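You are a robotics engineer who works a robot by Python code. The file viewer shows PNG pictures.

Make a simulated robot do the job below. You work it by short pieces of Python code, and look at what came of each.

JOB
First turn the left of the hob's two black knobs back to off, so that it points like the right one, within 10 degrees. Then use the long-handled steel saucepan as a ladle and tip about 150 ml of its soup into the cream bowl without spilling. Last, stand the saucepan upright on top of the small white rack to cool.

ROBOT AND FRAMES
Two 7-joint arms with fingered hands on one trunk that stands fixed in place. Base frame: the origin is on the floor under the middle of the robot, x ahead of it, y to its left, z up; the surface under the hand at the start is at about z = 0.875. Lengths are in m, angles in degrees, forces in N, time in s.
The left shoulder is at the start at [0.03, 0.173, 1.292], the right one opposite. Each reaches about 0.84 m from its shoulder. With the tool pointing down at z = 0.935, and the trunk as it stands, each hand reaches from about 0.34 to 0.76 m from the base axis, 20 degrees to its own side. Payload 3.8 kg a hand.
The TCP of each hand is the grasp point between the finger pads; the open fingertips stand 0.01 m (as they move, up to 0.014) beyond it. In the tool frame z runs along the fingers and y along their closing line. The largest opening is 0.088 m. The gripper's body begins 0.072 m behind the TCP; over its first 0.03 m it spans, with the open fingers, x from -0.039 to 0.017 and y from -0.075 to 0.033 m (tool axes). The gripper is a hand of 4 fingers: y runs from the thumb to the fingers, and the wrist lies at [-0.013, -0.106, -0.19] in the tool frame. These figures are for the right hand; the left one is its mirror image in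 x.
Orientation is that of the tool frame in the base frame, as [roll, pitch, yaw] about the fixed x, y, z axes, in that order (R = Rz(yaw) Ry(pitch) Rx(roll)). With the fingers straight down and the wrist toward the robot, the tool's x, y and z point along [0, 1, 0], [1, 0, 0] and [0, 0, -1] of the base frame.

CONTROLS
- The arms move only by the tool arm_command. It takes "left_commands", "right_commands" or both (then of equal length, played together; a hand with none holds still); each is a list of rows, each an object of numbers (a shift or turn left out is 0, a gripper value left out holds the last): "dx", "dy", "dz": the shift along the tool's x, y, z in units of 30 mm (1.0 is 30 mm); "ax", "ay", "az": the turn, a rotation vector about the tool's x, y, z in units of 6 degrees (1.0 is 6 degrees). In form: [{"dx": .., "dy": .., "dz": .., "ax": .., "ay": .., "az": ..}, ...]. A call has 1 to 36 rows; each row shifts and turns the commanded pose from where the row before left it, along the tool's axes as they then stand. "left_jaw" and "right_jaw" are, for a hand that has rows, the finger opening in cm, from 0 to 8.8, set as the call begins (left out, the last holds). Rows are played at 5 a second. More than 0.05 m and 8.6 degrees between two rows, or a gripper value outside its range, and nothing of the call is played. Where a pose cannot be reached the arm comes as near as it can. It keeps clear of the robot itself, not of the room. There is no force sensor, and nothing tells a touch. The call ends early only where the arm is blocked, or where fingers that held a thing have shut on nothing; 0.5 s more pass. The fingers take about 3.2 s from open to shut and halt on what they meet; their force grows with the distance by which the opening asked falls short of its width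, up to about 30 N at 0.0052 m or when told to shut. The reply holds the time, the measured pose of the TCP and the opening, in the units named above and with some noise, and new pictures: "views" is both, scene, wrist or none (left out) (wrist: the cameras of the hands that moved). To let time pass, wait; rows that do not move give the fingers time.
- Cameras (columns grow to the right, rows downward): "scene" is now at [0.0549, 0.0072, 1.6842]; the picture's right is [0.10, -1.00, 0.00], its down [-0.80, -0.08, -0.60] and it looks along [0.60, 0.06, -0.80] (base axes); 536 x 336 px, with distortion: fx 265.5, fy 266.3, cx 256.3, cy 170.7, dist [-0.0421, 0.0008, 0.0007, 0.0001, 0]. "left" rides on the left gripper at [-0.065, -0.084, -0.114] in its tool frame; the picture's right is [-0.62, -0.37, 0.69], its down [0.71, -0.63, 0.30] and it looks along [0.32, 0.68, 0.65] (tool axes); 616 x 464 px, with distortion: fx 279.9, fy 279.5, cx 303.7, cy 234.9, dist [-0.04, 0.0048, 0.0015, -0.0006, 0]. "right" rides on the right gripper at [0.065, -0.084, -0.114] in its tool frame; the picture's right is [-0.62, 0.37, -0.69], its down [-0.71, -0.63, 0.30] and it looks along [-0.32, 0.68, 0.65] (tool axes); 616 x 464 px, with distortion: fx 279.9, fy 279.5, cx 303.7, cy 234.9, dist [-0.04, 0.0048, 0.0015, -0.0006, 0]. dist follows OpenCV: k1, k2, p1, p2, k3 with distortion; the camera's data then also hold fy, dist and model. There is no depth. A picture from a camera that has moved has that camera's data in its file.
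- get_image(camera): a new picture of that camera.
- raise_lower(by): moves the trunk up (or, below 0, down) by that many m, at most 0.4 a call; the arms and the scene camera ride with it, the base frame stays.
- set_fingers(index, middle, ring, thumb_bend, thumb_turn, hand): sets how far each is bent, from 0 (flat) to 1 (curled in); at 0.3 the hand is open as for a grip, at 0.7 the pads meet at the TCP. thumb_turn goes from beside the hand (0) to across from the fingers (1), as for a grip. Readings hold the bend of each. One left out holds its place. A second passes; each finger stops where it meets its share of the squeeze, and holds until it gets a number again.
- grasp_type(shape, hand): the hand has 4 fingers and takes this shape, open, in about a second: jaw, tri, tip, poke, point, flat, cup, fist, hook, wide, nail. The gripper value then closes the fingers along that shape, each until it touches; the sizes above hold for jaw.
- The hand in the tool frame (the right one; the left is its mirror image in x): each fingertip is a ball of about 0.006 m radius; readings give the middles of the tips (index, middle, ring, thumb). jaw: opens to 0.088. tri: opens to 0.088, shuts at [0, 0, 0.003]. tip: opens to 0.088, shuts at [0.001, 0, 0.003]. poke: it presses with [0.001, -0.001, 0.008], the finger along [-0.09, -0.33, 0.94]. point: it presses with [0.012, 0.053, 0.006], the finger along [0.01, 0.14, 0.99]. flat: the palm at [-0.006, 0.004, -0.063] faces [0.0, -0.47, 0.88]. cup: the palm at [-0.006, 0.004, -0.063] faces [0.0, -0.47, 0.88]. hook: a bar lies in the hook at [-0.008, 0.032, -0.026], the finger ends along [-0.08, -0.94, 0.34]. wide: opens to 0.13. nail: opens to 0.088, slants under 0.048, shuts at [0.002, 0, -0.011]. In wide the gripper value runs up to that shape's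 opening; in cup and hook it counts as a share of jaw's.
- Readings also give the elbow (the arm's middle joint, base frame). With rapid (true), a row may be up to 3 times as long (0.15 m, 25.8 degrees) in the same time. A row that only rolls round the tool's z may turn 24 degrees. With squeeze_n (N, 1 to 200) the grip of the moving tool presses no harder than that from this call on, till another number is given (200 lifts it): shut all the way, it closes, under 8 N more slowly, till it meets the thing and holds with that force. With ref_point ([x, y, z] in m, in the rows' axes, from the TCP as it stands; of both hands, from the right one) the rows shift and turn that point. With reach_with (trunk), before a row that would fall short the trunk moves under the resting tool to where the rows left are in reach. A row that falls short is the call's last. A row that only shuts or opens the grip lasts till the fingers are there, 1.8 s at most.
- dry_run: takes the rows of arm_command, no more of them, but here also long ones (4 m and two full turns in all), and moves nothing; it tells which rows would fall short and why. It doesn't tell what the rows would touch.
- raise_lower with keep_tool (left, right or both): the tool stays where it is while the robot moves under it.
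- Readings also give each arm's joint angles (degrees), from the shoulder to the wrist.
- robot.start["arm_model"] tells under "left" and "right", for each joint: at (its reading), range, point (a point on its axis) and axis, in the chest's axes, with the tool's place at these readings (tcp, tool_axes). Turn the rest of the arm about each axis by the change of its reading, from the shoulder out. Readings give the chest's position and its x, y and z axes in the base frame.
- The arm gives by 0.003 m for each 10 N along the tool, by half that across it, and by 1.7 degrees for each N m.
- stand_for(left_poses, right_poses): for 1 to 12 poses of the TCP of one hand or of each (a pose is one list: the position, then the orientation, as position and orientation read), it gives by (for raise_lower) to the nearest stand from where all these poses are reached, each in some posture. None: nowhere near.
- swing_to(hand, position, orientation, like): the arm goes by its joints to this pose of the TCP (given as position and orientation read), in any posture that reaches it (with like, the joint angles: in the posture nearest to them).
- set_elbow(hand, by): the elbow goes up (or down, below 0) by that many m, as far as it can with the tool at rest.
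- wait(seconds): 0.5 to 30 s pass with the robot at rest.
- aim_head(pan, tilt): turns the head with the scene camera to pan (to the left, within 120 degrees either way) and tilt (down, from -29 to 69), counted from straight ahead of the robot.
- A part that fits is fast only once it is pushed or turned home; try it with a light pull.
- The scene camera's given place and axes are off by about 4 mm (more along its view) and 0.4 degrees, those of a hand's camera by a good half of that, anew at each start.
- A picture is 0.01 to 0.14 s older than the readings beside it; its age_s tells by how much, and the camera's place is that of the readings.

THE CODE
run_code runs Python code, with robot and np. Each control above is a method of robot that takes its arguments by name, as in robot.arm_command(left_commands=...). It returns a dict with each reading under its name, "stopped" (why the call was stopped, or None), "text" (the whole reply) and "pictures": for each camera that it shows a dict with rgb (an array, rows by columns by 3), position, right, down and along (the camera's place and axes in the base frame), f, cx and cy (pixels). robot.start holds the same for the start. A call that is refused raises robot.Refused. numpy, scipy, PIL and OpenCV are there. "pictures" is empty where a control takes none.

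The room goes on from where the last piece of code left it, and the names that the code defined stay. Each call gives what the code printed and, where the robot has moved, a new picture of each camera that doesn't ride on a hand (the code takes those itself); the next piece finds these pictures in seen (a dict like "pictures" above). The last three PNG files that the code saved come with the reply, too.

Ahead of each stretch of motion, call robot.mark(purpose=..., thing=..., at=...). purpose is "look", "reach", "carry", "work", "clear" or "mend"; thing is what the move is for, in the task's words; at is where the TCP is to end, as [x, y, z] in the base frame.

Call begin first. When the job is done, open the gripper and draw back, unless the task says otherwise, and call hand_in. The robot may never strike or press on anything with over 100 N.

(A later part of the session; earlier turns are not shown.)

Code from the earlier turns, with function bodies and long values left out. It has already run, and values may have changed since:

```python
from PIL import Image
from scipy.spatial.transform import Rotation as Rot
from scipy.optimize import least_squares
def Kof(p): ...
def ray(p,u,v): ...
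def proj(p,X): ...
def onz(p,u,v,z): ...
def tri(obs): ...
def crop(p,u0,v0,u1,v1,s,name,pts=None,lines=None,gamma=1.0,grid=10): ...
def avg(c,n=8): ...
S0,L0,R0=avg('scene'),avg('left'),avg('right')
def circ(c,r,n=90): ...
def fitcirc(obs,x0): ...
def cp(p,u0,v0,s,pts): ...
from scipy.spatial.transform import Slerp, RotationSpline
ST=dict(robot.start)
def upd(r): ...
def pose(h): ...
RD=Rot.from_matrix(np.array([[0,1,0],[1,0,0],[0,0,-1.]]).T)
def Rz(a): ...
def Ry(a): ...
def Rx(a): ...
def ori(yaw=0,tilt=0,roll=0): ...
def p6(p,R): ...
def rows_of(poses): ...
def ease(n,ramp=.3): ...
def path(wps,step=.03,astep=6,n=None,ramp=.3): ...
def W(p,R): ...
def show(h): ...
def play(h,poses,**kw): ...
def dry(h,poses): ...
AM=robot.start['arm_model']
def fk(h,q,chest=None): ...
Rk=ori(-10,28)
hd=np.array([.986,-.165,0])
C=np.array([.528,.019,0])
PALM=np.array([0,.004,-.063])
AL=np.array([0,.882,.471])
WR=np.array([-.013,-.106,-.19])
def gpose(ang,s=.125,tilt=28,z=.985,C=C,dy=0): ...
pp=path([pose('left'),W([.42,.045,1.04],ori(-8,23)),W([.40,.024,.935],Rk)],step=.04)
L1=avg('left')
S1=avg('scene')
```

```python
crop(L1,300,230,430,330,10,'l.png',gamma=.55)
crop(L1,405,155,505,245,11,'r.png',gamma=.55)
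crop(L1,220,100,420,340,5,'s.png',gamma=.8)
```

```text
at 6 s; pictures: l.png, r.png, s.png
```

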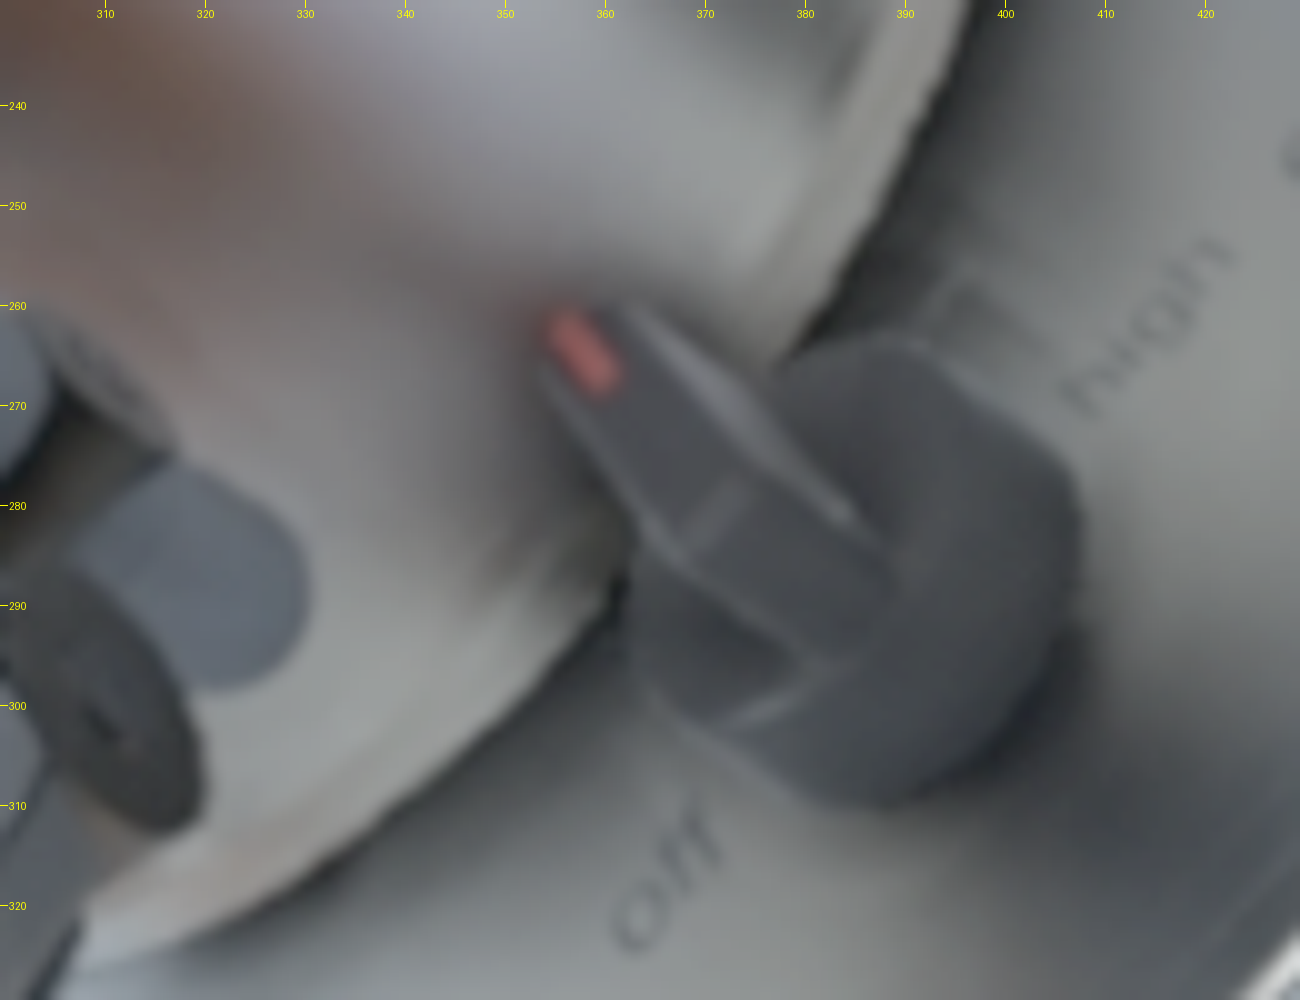

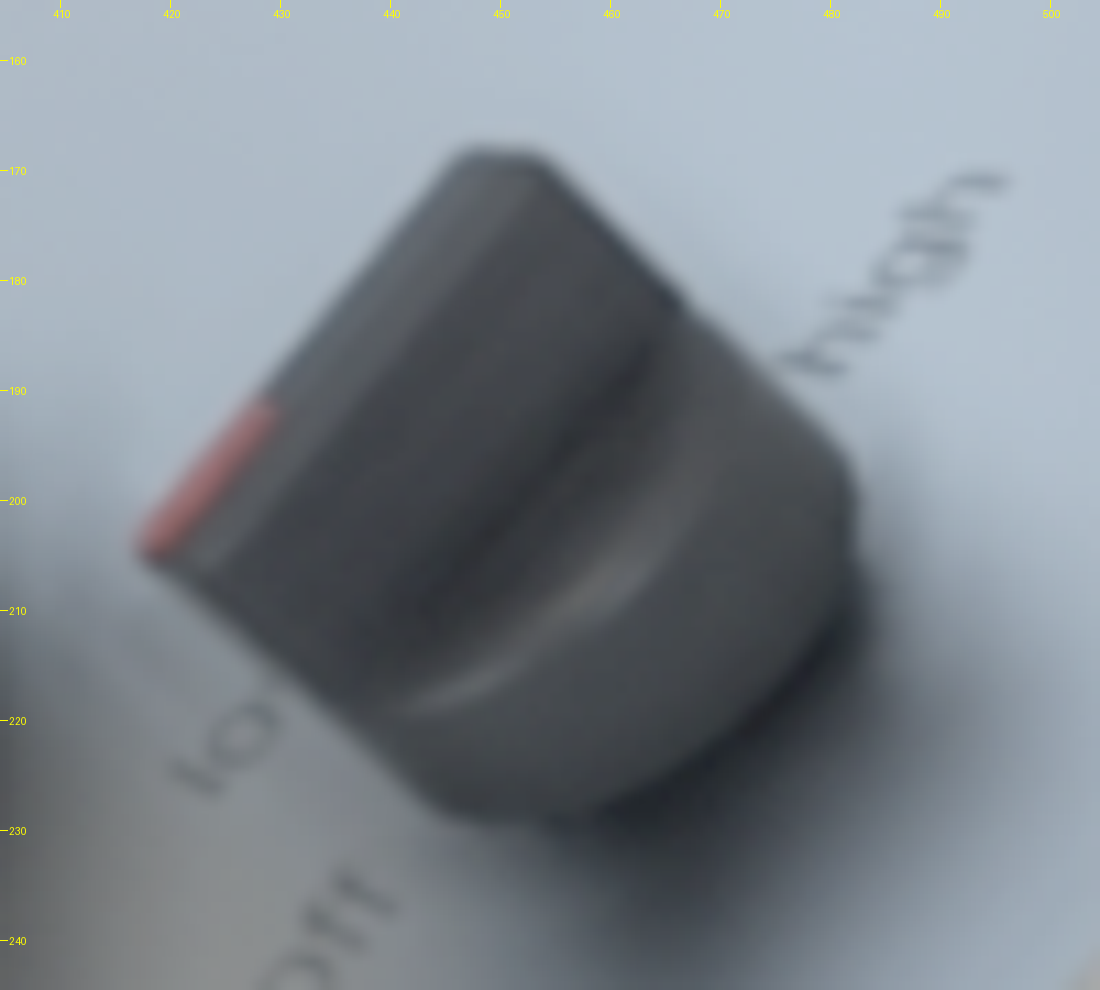

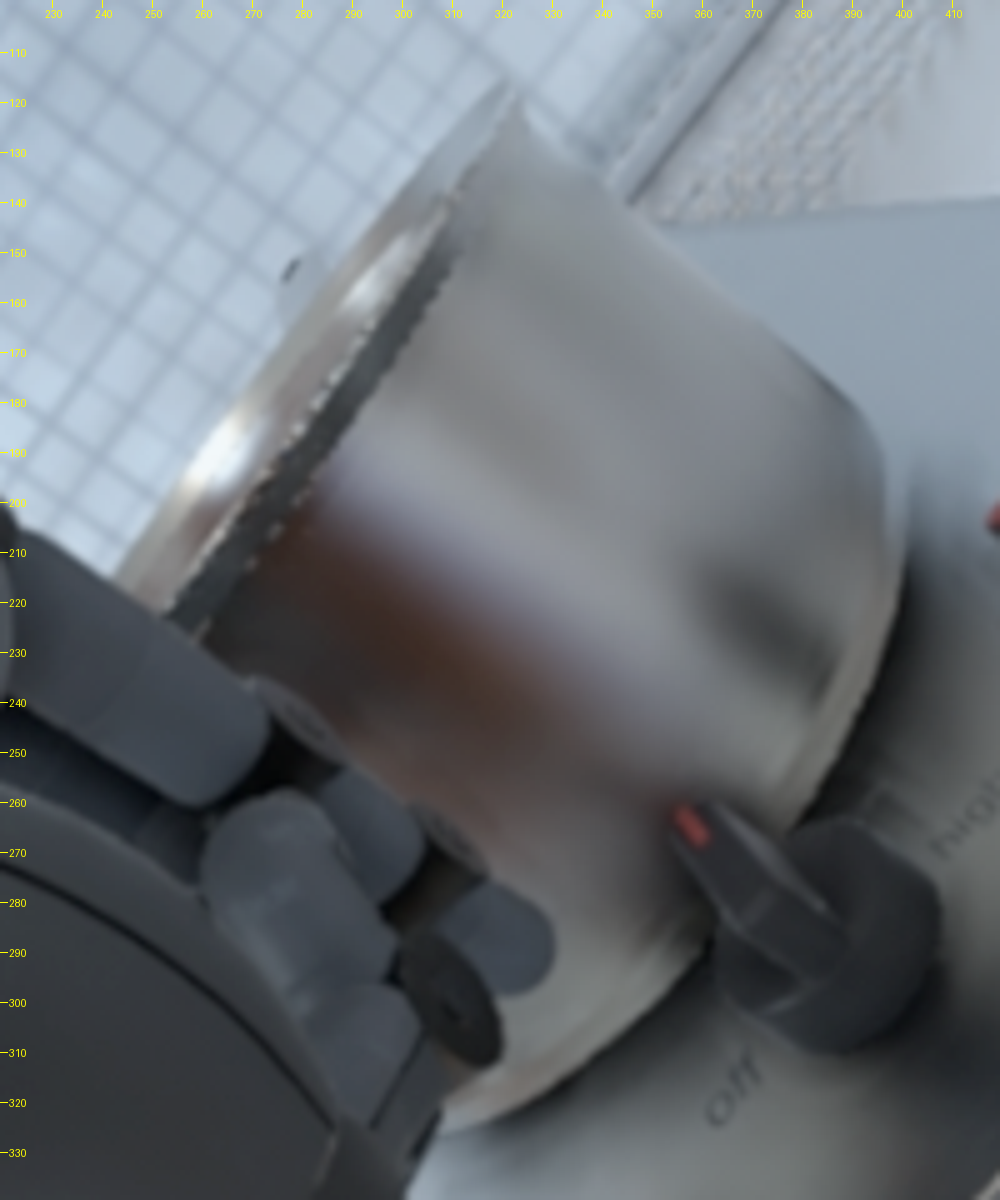

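```python
for p,c in ((S0,'scene'),(S1,'scene'),(L0,'left'),(L1,'left'),(R0,'right')): p['cam']=c
CAL={c:np.zeros(6) for c in('scene','left','right')}
def cor(p,cal=None):
    x=(cal or CAL)[p['cam']]; A=np.array([p['right'],p['down'],p['along']]).T
    q=dict(p); q['position']=p['position']+A@x[:3]; B=A@Rot.from_rotvec(x[3:]).as_matrix()
    q['right'],q['down'],q['along']=B.T; return q
OBS={'hole':[(S0,281.3,131.7),(L0,485,123.5),(R0,174.7,127.8),(L1,278,153.5)],
'hFL':[(S0,237.3,129),(L0,390,203.3),(R0,130,69)],
'hFR':[(S0,305.3,133),(L0,496,90),(R0,219.5,170)],
'hNR':[(S0,307.5,245.7),(R0,12.5,342),(L1,611,125.5)],
'rFR':[(S0,224.7,128.8),(L0,393,232),(R0,66,14)],
'rNR':[(S0,214.2,173.5),(L0,508,357)],
'redL':[(S0,267,223.7),(L1,357.7,264.6)],
'redR':[(S0,286.1,227.7),(L1,423.6,198)]}
pl,Rl=pose('left')
KNOWN=[(L1,320.7,288.8,pl+Rl.apply(ST['left_fingertips'][0]))]
LEVEL=[['hFL','hFR','hNR'],['rFR','rNR'],['redL','redR']]
def bundle():
    names=list(OBS); X0=np.concatenate([np.zeros(18)]+[tri(OBS[n])[0] for n in names])
    def res(x):
        cal={c:x[6*i:6*i+6] for i,c in enumerate(('scene','left','right'))}; r=[]
        for c in cal:
            k=1 if c=='scene' else .55
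            r+=list(cal[c]/(k*np.array([.003,.003,.005,.005,.005,.005])))
        X={n:x[18+3*i:21+3*i] for i,n in enumerate(names)}; cc={}
        for n in names:
            for p,u,v in OBS[n]:
                if id(p) not in cc: cc[id(p)]=cor(p,cal)
                r+=list((proj(cc[id(p)],X[n])[0]-[u,v])/(.4 if p['cam']=='scene' else .8))
        for p,u,v,Xk in KNOWN: r+=list((proj(cor(p,cal),Xk)[0]-[u,v])/1.2)
        for g in LEVEL:
            for a in g[1:]: r.append((X[a][2]-X[g[0]][2])/.0005)
        return np.array(r)
    s=least_squares(res,X0,x_scale=.005)
    for i,c in enumerate(('scene','left','right')): CAL[c]=s.x[6*i:6*i+6]; print(c,CAL[c][:3]*1000,np.degrees(CAL[c][3:]))
    X={n:s.x[18+3*i:21+3*i] for i,n in enumerate(names)}
    for n in X: print(n,X[n])
    print('rms',np.sqrt(np.mean(s.fun**2)),'max',np.abs(s.fun).max()); return X
print(proj(L1,KNOWN[0][3]))
X=bundle()
c=cor(L1); zt=X['redL'][2]
print('left ridge tail top',onz(c,371,281,zt-.001),'sides',onz(c,366.5,285,zt-.002),onz(c,376.5,276.5,zt-.002),'head',onz(c,355.5,261.3,zt))
print('right ridge',onz(c,418,205,zt),onz(c,448.5,168,zt-.0005))
def onx(p,u,v,x):
    o,d=ray(p,u,v); return o+d*(x-o[0])/d[0]
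xk=X['redR'][0]
for uv in [(418,205),(448.5,168),(466,183),(434,218),(481,197),(445,228)]: print(uv,onx(c,*uv,xk))
print(onx(c,457,209,xk-.014),onx(c,471,221,xk-.0145),onx(c,450,200,xk-.004))
```

```text
[[324.0974 285.582 ]]
scene [ 1.9696 -1.0856  3.68  ] [0.0672 0.2717 0.2354]
left [ 1.5152 -1.5369 -1.3868] [0.0708 0.003  0.0002]
right [-0.469  -0.3502 -0.0562] [ 0.0274 -0.0218 -0.0579]
hole [ 0.7668 -0.0243  0.9875]
hFL [0.8772 0.1589 0.8795]
hFR [ 0.8784 -0.1293  0.8795]
hNR [ 0.3831 -0.1284  0.8796]
rFR [0.7176 0.1741 1.0336]
rNR [0.5231 0.1746 1.0336]
redL [0.4336 0.0038 0.9088]
redR [ 0.4243 -0.0549  0.9087]
rms 0.4886373338193701 max 1.3636935073404288
left ridge tail top [0.4099 0.0036 0.9078] sides [0.4124 0.0076 0.9068] [ 0.4101 -0.0005  0.9068] head [0.4396 0.0036 0.9088]
right ridge [ 0.4235 -0.0493  0.9088] [ 0.4248 -0.0775  0.9083]
(418, 205) [ 0.4243 -0.0494  0.9084]
(448.5, 168) [ 0.4243 -0.0774  0.9085]
(466, 183) [ 0.4243 -0.0782  0.8928]
(434, 218) [ 0.4243 -0.0499  0.894 ]
(481, 197) [ 0.4243 -0.0785  0.878 ]
(445, 228) [ 0.4243 -0.0497  0.8831]
[ 0.4103 -0.0595  0.8953] [ 0.4098 -0.0598  0.8832] [ 0.4203 -0.0633  0.8962]
at 6 s; pictures: none, as the robot has not moved
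```

```python
KC=np.array([.4245,.0037,.9032]); tipL=np.array(ST['left_fingertips'][0])
def kp(th,u=-.0105,w=.0098): return (KC+Rz(th).apply([u,w,0])-Rk.apply(tipL),Rk)
g=kp(0,w=.0135)
robot.mark(purpose='reach',thing='left black knob',at=list(map(float,g[0])))
play('left',path([pose('left'),W(g[0]+[-.003,.001,.012],Rk),g],step=.008))
L2=avg('left'); L2['cam']='left'
p,R=pose('left'); tp=p+R.apply(ST['left_fingertips'][0]); print('tip',tp,tp-KC)
crop(L2,260,210,400,330,9,'l.png',gamma=.55,pts=proj(cor(L2),[tp,X['redL'],[.4103,.0037,.908]]))
```

```text
err mm [ 0.5869  0.5354 -1.3668] deg [-0.197   0.0344  0.2   ]
left t 7.3 [0.4132, 0.0193, 0.9047] [152.0, 0.2, 80.2] w 0.0 bend [0.71, 0.93, 0.95, 1.0, 1.0] 
  q [-60.3, 106.1, -34.8, 123.7, 28.5, -74.1, 41.7] elbow [0.1972, -0.1038, 1.2689] chest [0.0007, -0.0002, 1.2914] 
  tips [[-0.0013, 0.0001, 0.0033], [0.0072, -0.0039, -0.0391], [0.021, -0.0064, -0.0455], [-0.0047, -0.0026, -0.0351]]
tip [0.4146 0.0177 0.9018] [-0.0099  0.014  -0.0014]
at 7 s; pictures: scene, l.png
```

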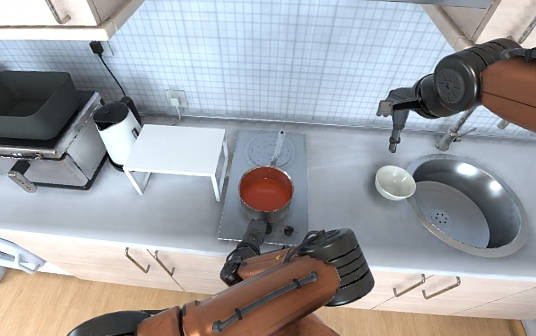

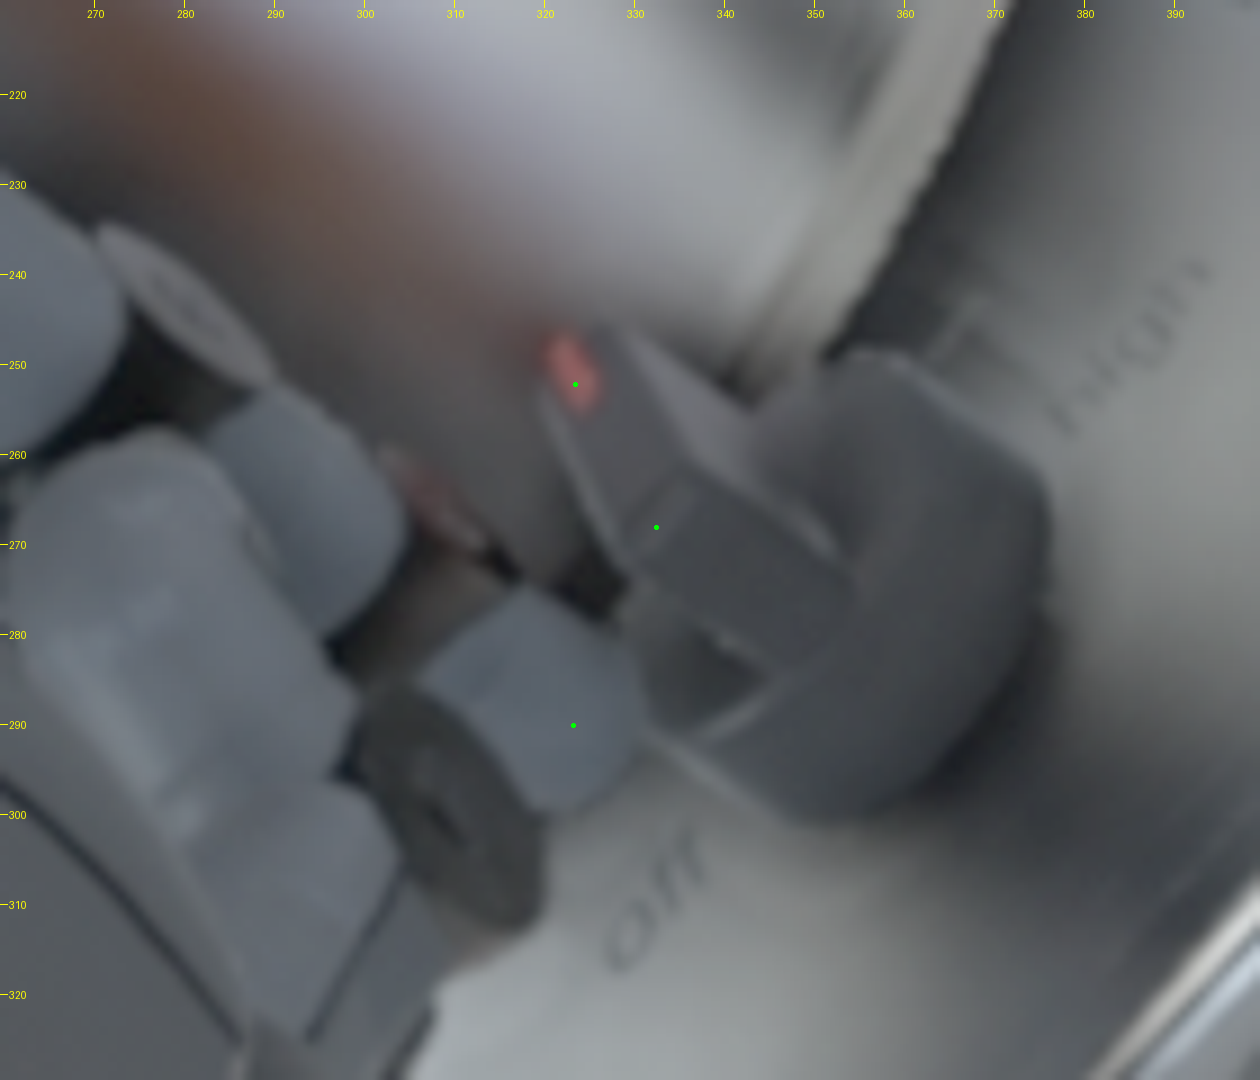

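```python
robot.mark(purpose='work',thing='left black knob',at=list(map(float,kp(90)[0])))
play('left',path([pose('left')]+[kp(t,u=-.010) for t in (0,15,30,45)],step=.003))
L3=avg('left'); L3['cam']='left'
p,R=pose('left'); tp=p+R.apply(ST['left_fingertips'][0]); print('tip',tp,tp-KC)
def reds(L):
    a=L['rgb'].astype(float); c=cor(L); out=[]
    for kc in (KC,np.array([.4243,-.0635,0])):
        u,v=proj(c,[kc[0],kc[1],.9088])[0]; yy,xx=np.mgrid[:464,:616]
        w=np.clip(a[...,0]-np.maximum(a[...,1],a[...,2])-25,0,None)*(np.hypot(xx-u,yy-v)<32)
        if w.sum()==0: out.append(None); continue
        uv=(w*xx).sum()/w.sum(),(w*yy).sum()/w.sum(); q=onz(c,*uv,.9088)-kc
        out.append((np.round(uv,1),q[:2],round(np.degrees(np.arctan2(q[1],q[0])),1)))
    return out
print(reds(L2),reds(L3))
crop(L3,280,150,480,330,6,'l.png',gamma=.55,pts=proj(cor(L3),[tp]))
```

```text
err mm [-0.7124 -0.2232  0.0332] deg [ 0.3307  0.1437 -0.3995]
left t 9.4 [0.4084, 0.0049, 0.9061] [152.2, -0.3, 79.6] w 0.0 bend [0.71, 0.93, 0.95, 1.0, 1.0] 
  q [-62.1, 105.0, -33.4, 123.6, 29.7, -72.6, 39.9] elbow [0.1897, -0.1082, 1.2772] chest [0.0005, -0.0004, 1.2914] 
  tips [[-0.0008, -0.0028, 0.0013], [0.0072, -0.0039, -0.0391], [0.021, -0.0064, -0.0455], [-0.0057, -0.002, -0.0348]]
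tip [0.4064 0.0045 0.9036] [-0.0181  0.0008  0.0004]
[(array([323.2, 250.8]), array([ 0.0109, -0.0002]), np.float64(-1.3)), (array([390.1, 179.2]), array([0.0009, 0.0113]), np.float64(85.4))] [None, (array([372.4, 198.6]), array([0.0009, 0.0103]), np.float64(84.9))]
at 9 s; pictures: scene, l.png
```

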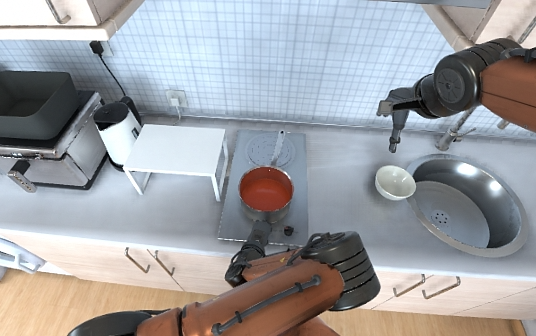

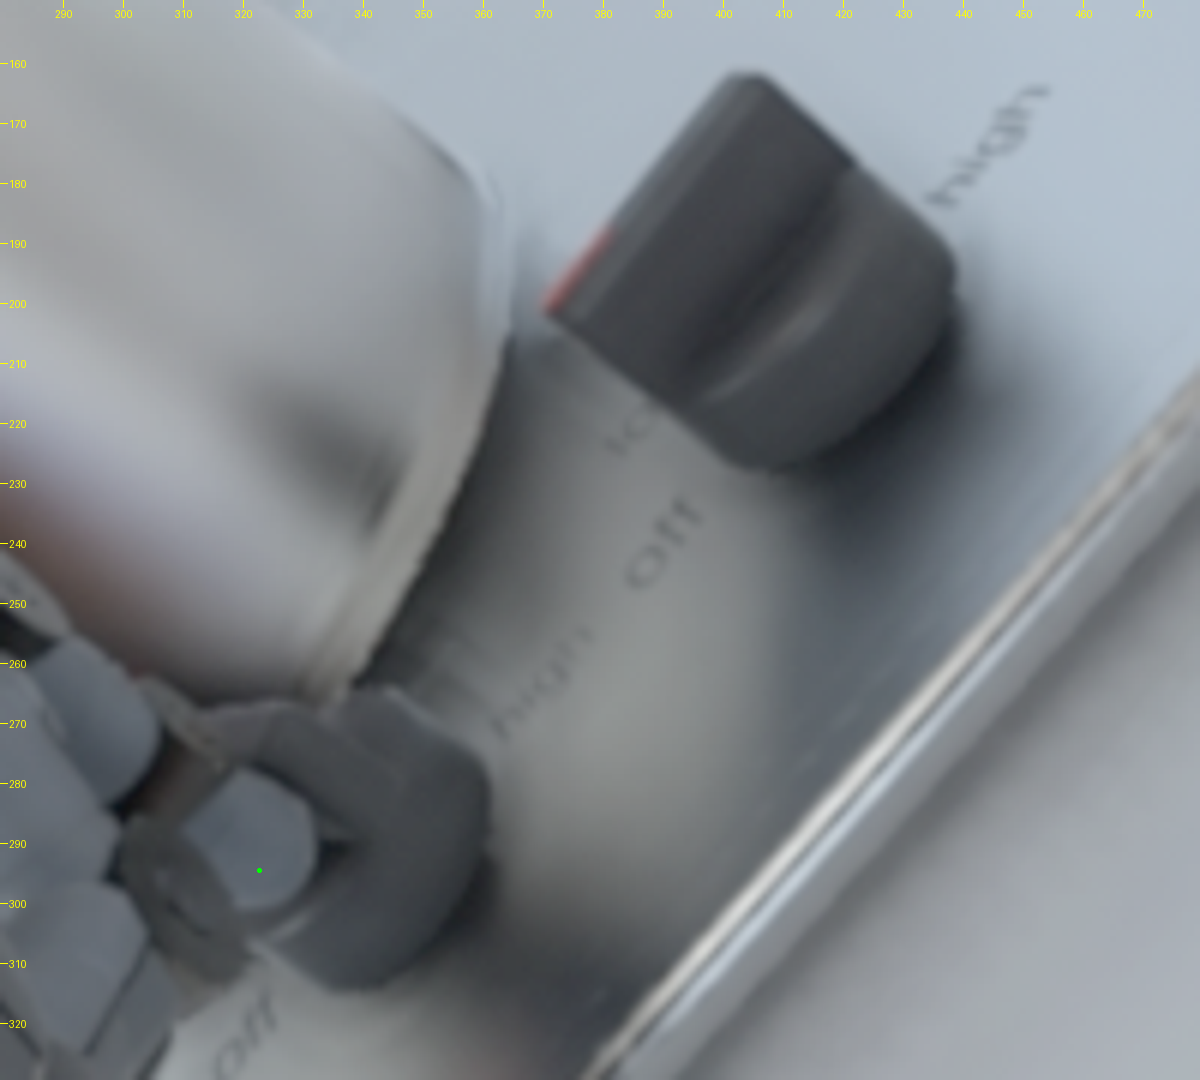

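```python
def ridge(th,kc=KC):
    out=[]
    loc=[[(.014,.004,.9075),(-.014,.004,.9075),(-.014,-.004,.9075),(.014,-.004,.9075),(.014,.004,.9075)],[(-.014,.004,.9075),(-.014,.004,.895)],[(-.014,-.004,.9075),(-.014,-.004,.895)]]
    for L in loc: out.append(Rz(th).apply(L)+[kc[0],kc[1],0])
    out.append(circ([kc[0],kc[1],.894],.0145)); return out
for th,n in ((30,'l.png'),(45,'r.png')):
    crop(L3,280,240,380,325,10,n,gamma=.5,lines=[proj(cor(L3),l) for l in ridge(th)])
crop(L3,280,240,380,325,10,'s.png',gamma=.5)
```

```text
at 9 s; pictures: l.png, r.png, s.png
```

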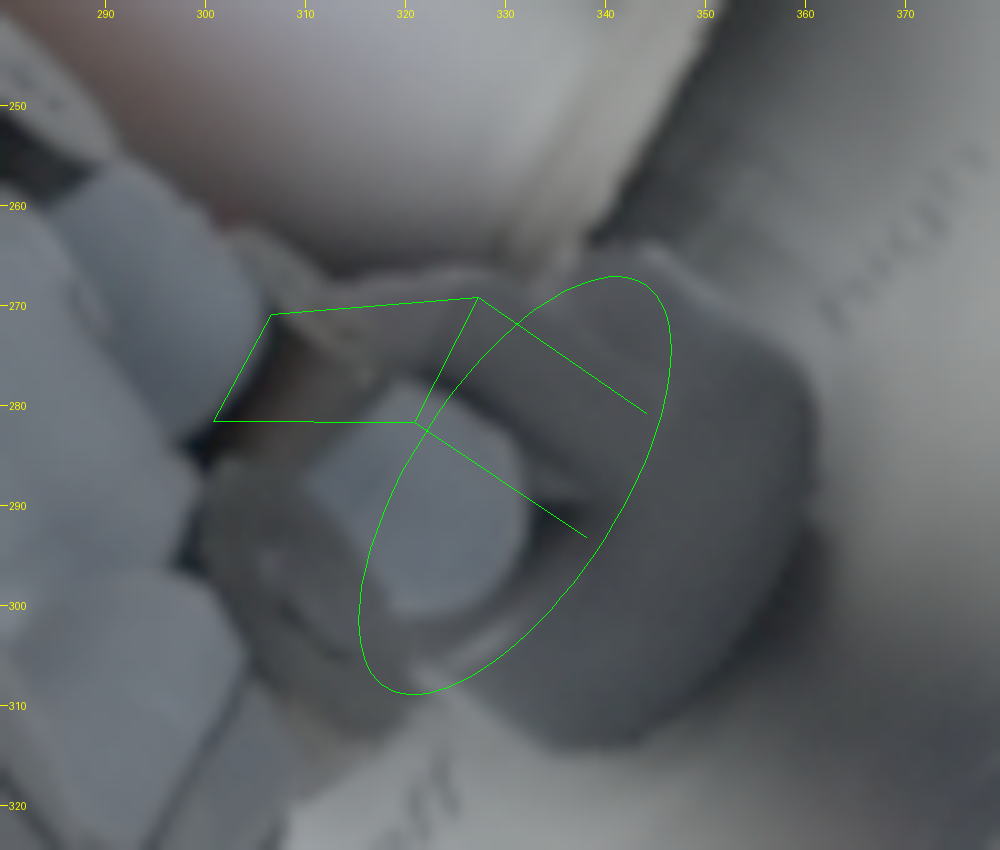

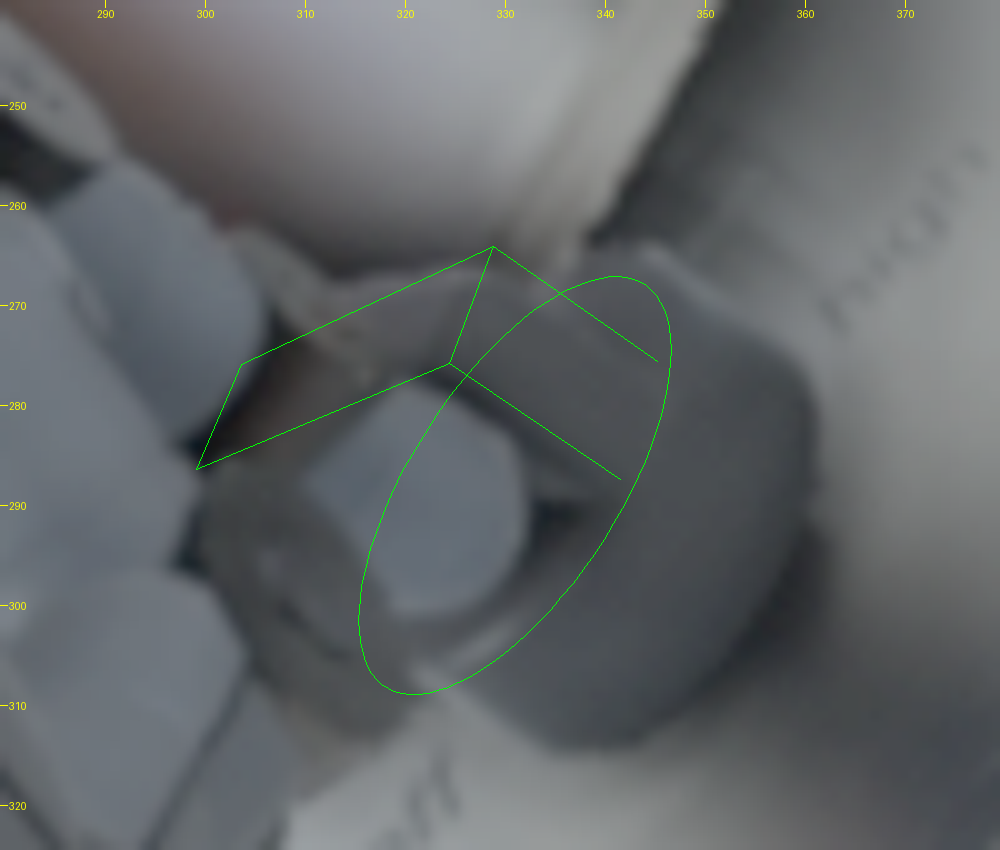

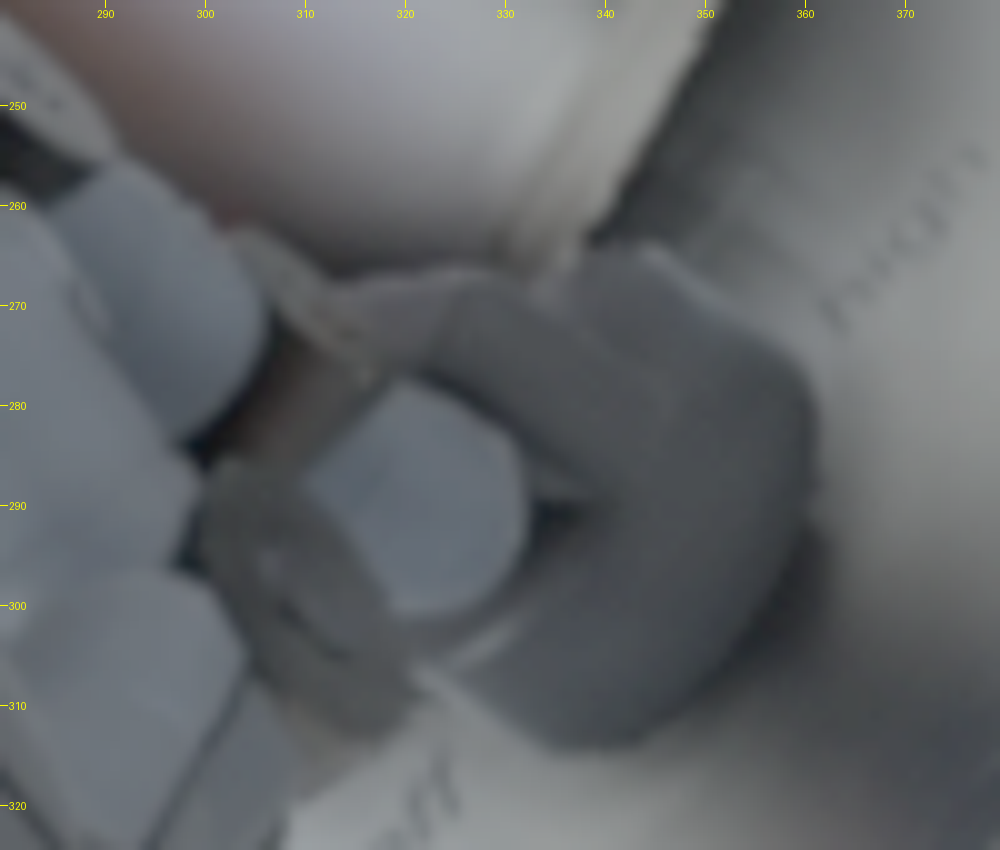

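```python
tipL=np.array([-.001,-.002,.002])
robot.mark(purpose='work',thing='left black knob',at=list(map(float,kp(90)[0])))
play('left',path([pose('left'),kp(48,u=-.012),kp(62,u=-.011),kp(76,u=-.0105),kp(88,u=-.010)],step=.003))
L4=avg('left'); L4['cam']='left'
p,R=pose('left'); tp=p+R.apply(ST['left_fingertips'][0]); print('tip',tp,tp-KC)
crop(L4,260,165,430,345,6,'l.png',gamma=.5,pts=proj(cor(L4),[tp]),lines=[proj(cor(L4),l) for l in ridge(90)+ridge(90,[.4243,-.0635])])
crop(L4,260,165,430,345,6,'r.png',gamma=.5)
```

```text
err mm [-0.745   0.3107  0.6952] deg [-0.0864 -0.4925  0.1   ]
left t 11.0 [0.4146, -0.0048, 0.9066] [151.5, 0.0, 80.1] w 0.0 bend [0.71, 0.93, 0.95, 1.0, 1.0] 
  q [-62.3, 104.4, -33.0, 121.7, 31.0, -70.9, 38.6] elbow [0.1856, -0.1098, 1.2796] chest [0.0002, -0.0003, 1.2913] 
  tips [[-0.0024, -0.0008, 0.0017], [0.0072, -0.0039, -0.0391], [0.021, -0.0064, -0.0455], [-0.0057, -0.002, -0.0348]]
tip [ 0.4143 -0.0072  0.9047] [-0.0102 -0.0109  0.0015]
at 11 s; pictures: scene, l.png, r.png
```

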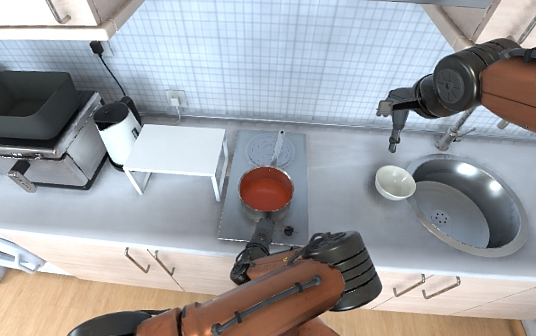

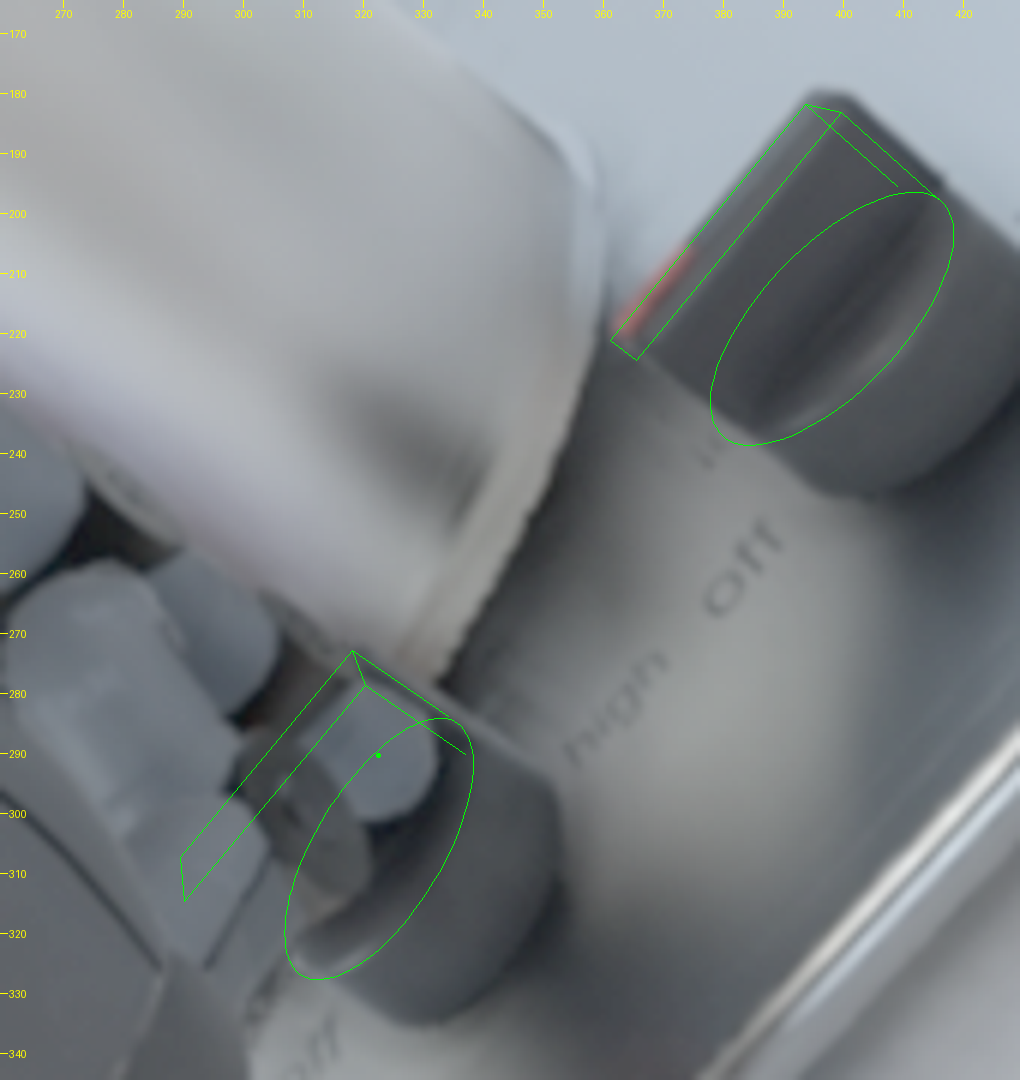

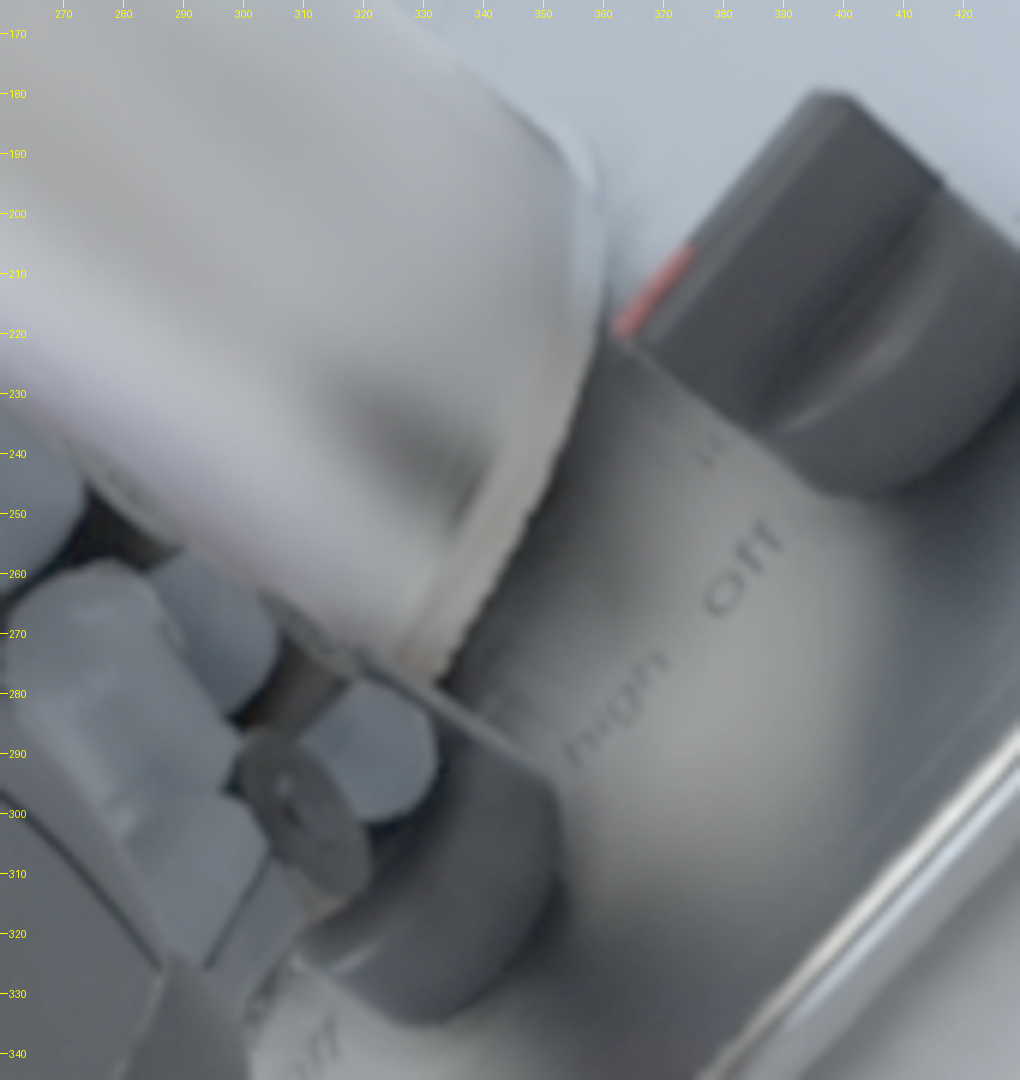

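```python
p,R=pose('left')
robot.mark(purpose='clear',thing='left black knob',at=[.395,.03,.96])
play('left',path([pose('left'),W(p+[-.008,.001,.014],Rk),W([.395,.03,.96],Rk)],step=.018))
L5=avg('left'); L5['cam']='left'
print(reds(L5))
u,v=proj(cor(L5),[.4245,-.03,.9])[0].astype(int)
crop(L5,u-75,v-75,u+75,v+75,7,'l.png',gamma=.5,lines=[proj(cor(L5),l) for l in ridge(90)[:1]+ridge(90,[.4243,-.0635])[:1]])
crop(L5,u-75,v-75,u+75,v+75,7,'r.png',gamma=.5)
crop(L5,230,100,430,340,5,'s.png',gamma=.9)
```

```text
err mm [ 0.8  1.2 -0.3] deg [-0.1797  0.1331  0.0998]
left t 12.5 [0.3958, 0.0312, 0.9597] [152.1, 0.2, 80.1] w 0.0 bend [0.71, 0.93, 0.95, 1.0, 1.0] 
  q [-63.4, 98.8, -36.3, 135.4, 25.1, -77.5, 44.1] elbow [0.1876, -0.1066, 1.3097] chest [0.0005, -0.0003, 1.2914] 
  tips [[-0.0017, -0.0004, 0.0028], [0.0072, -0.0039, -0.0391], [0.021, -0.0064, -0.0455], [-0.0057, -0.002, -0.0348]]
[(array([381.8, 288.1]), array([0.0015, 0.0094]), np.float64(81.2)), (array([448.9, 212.2]), array([0.0016, 0.0098]), np.float64(80.8))]
at 13 s; pictures: scene, l.png, r.png, s.png
```

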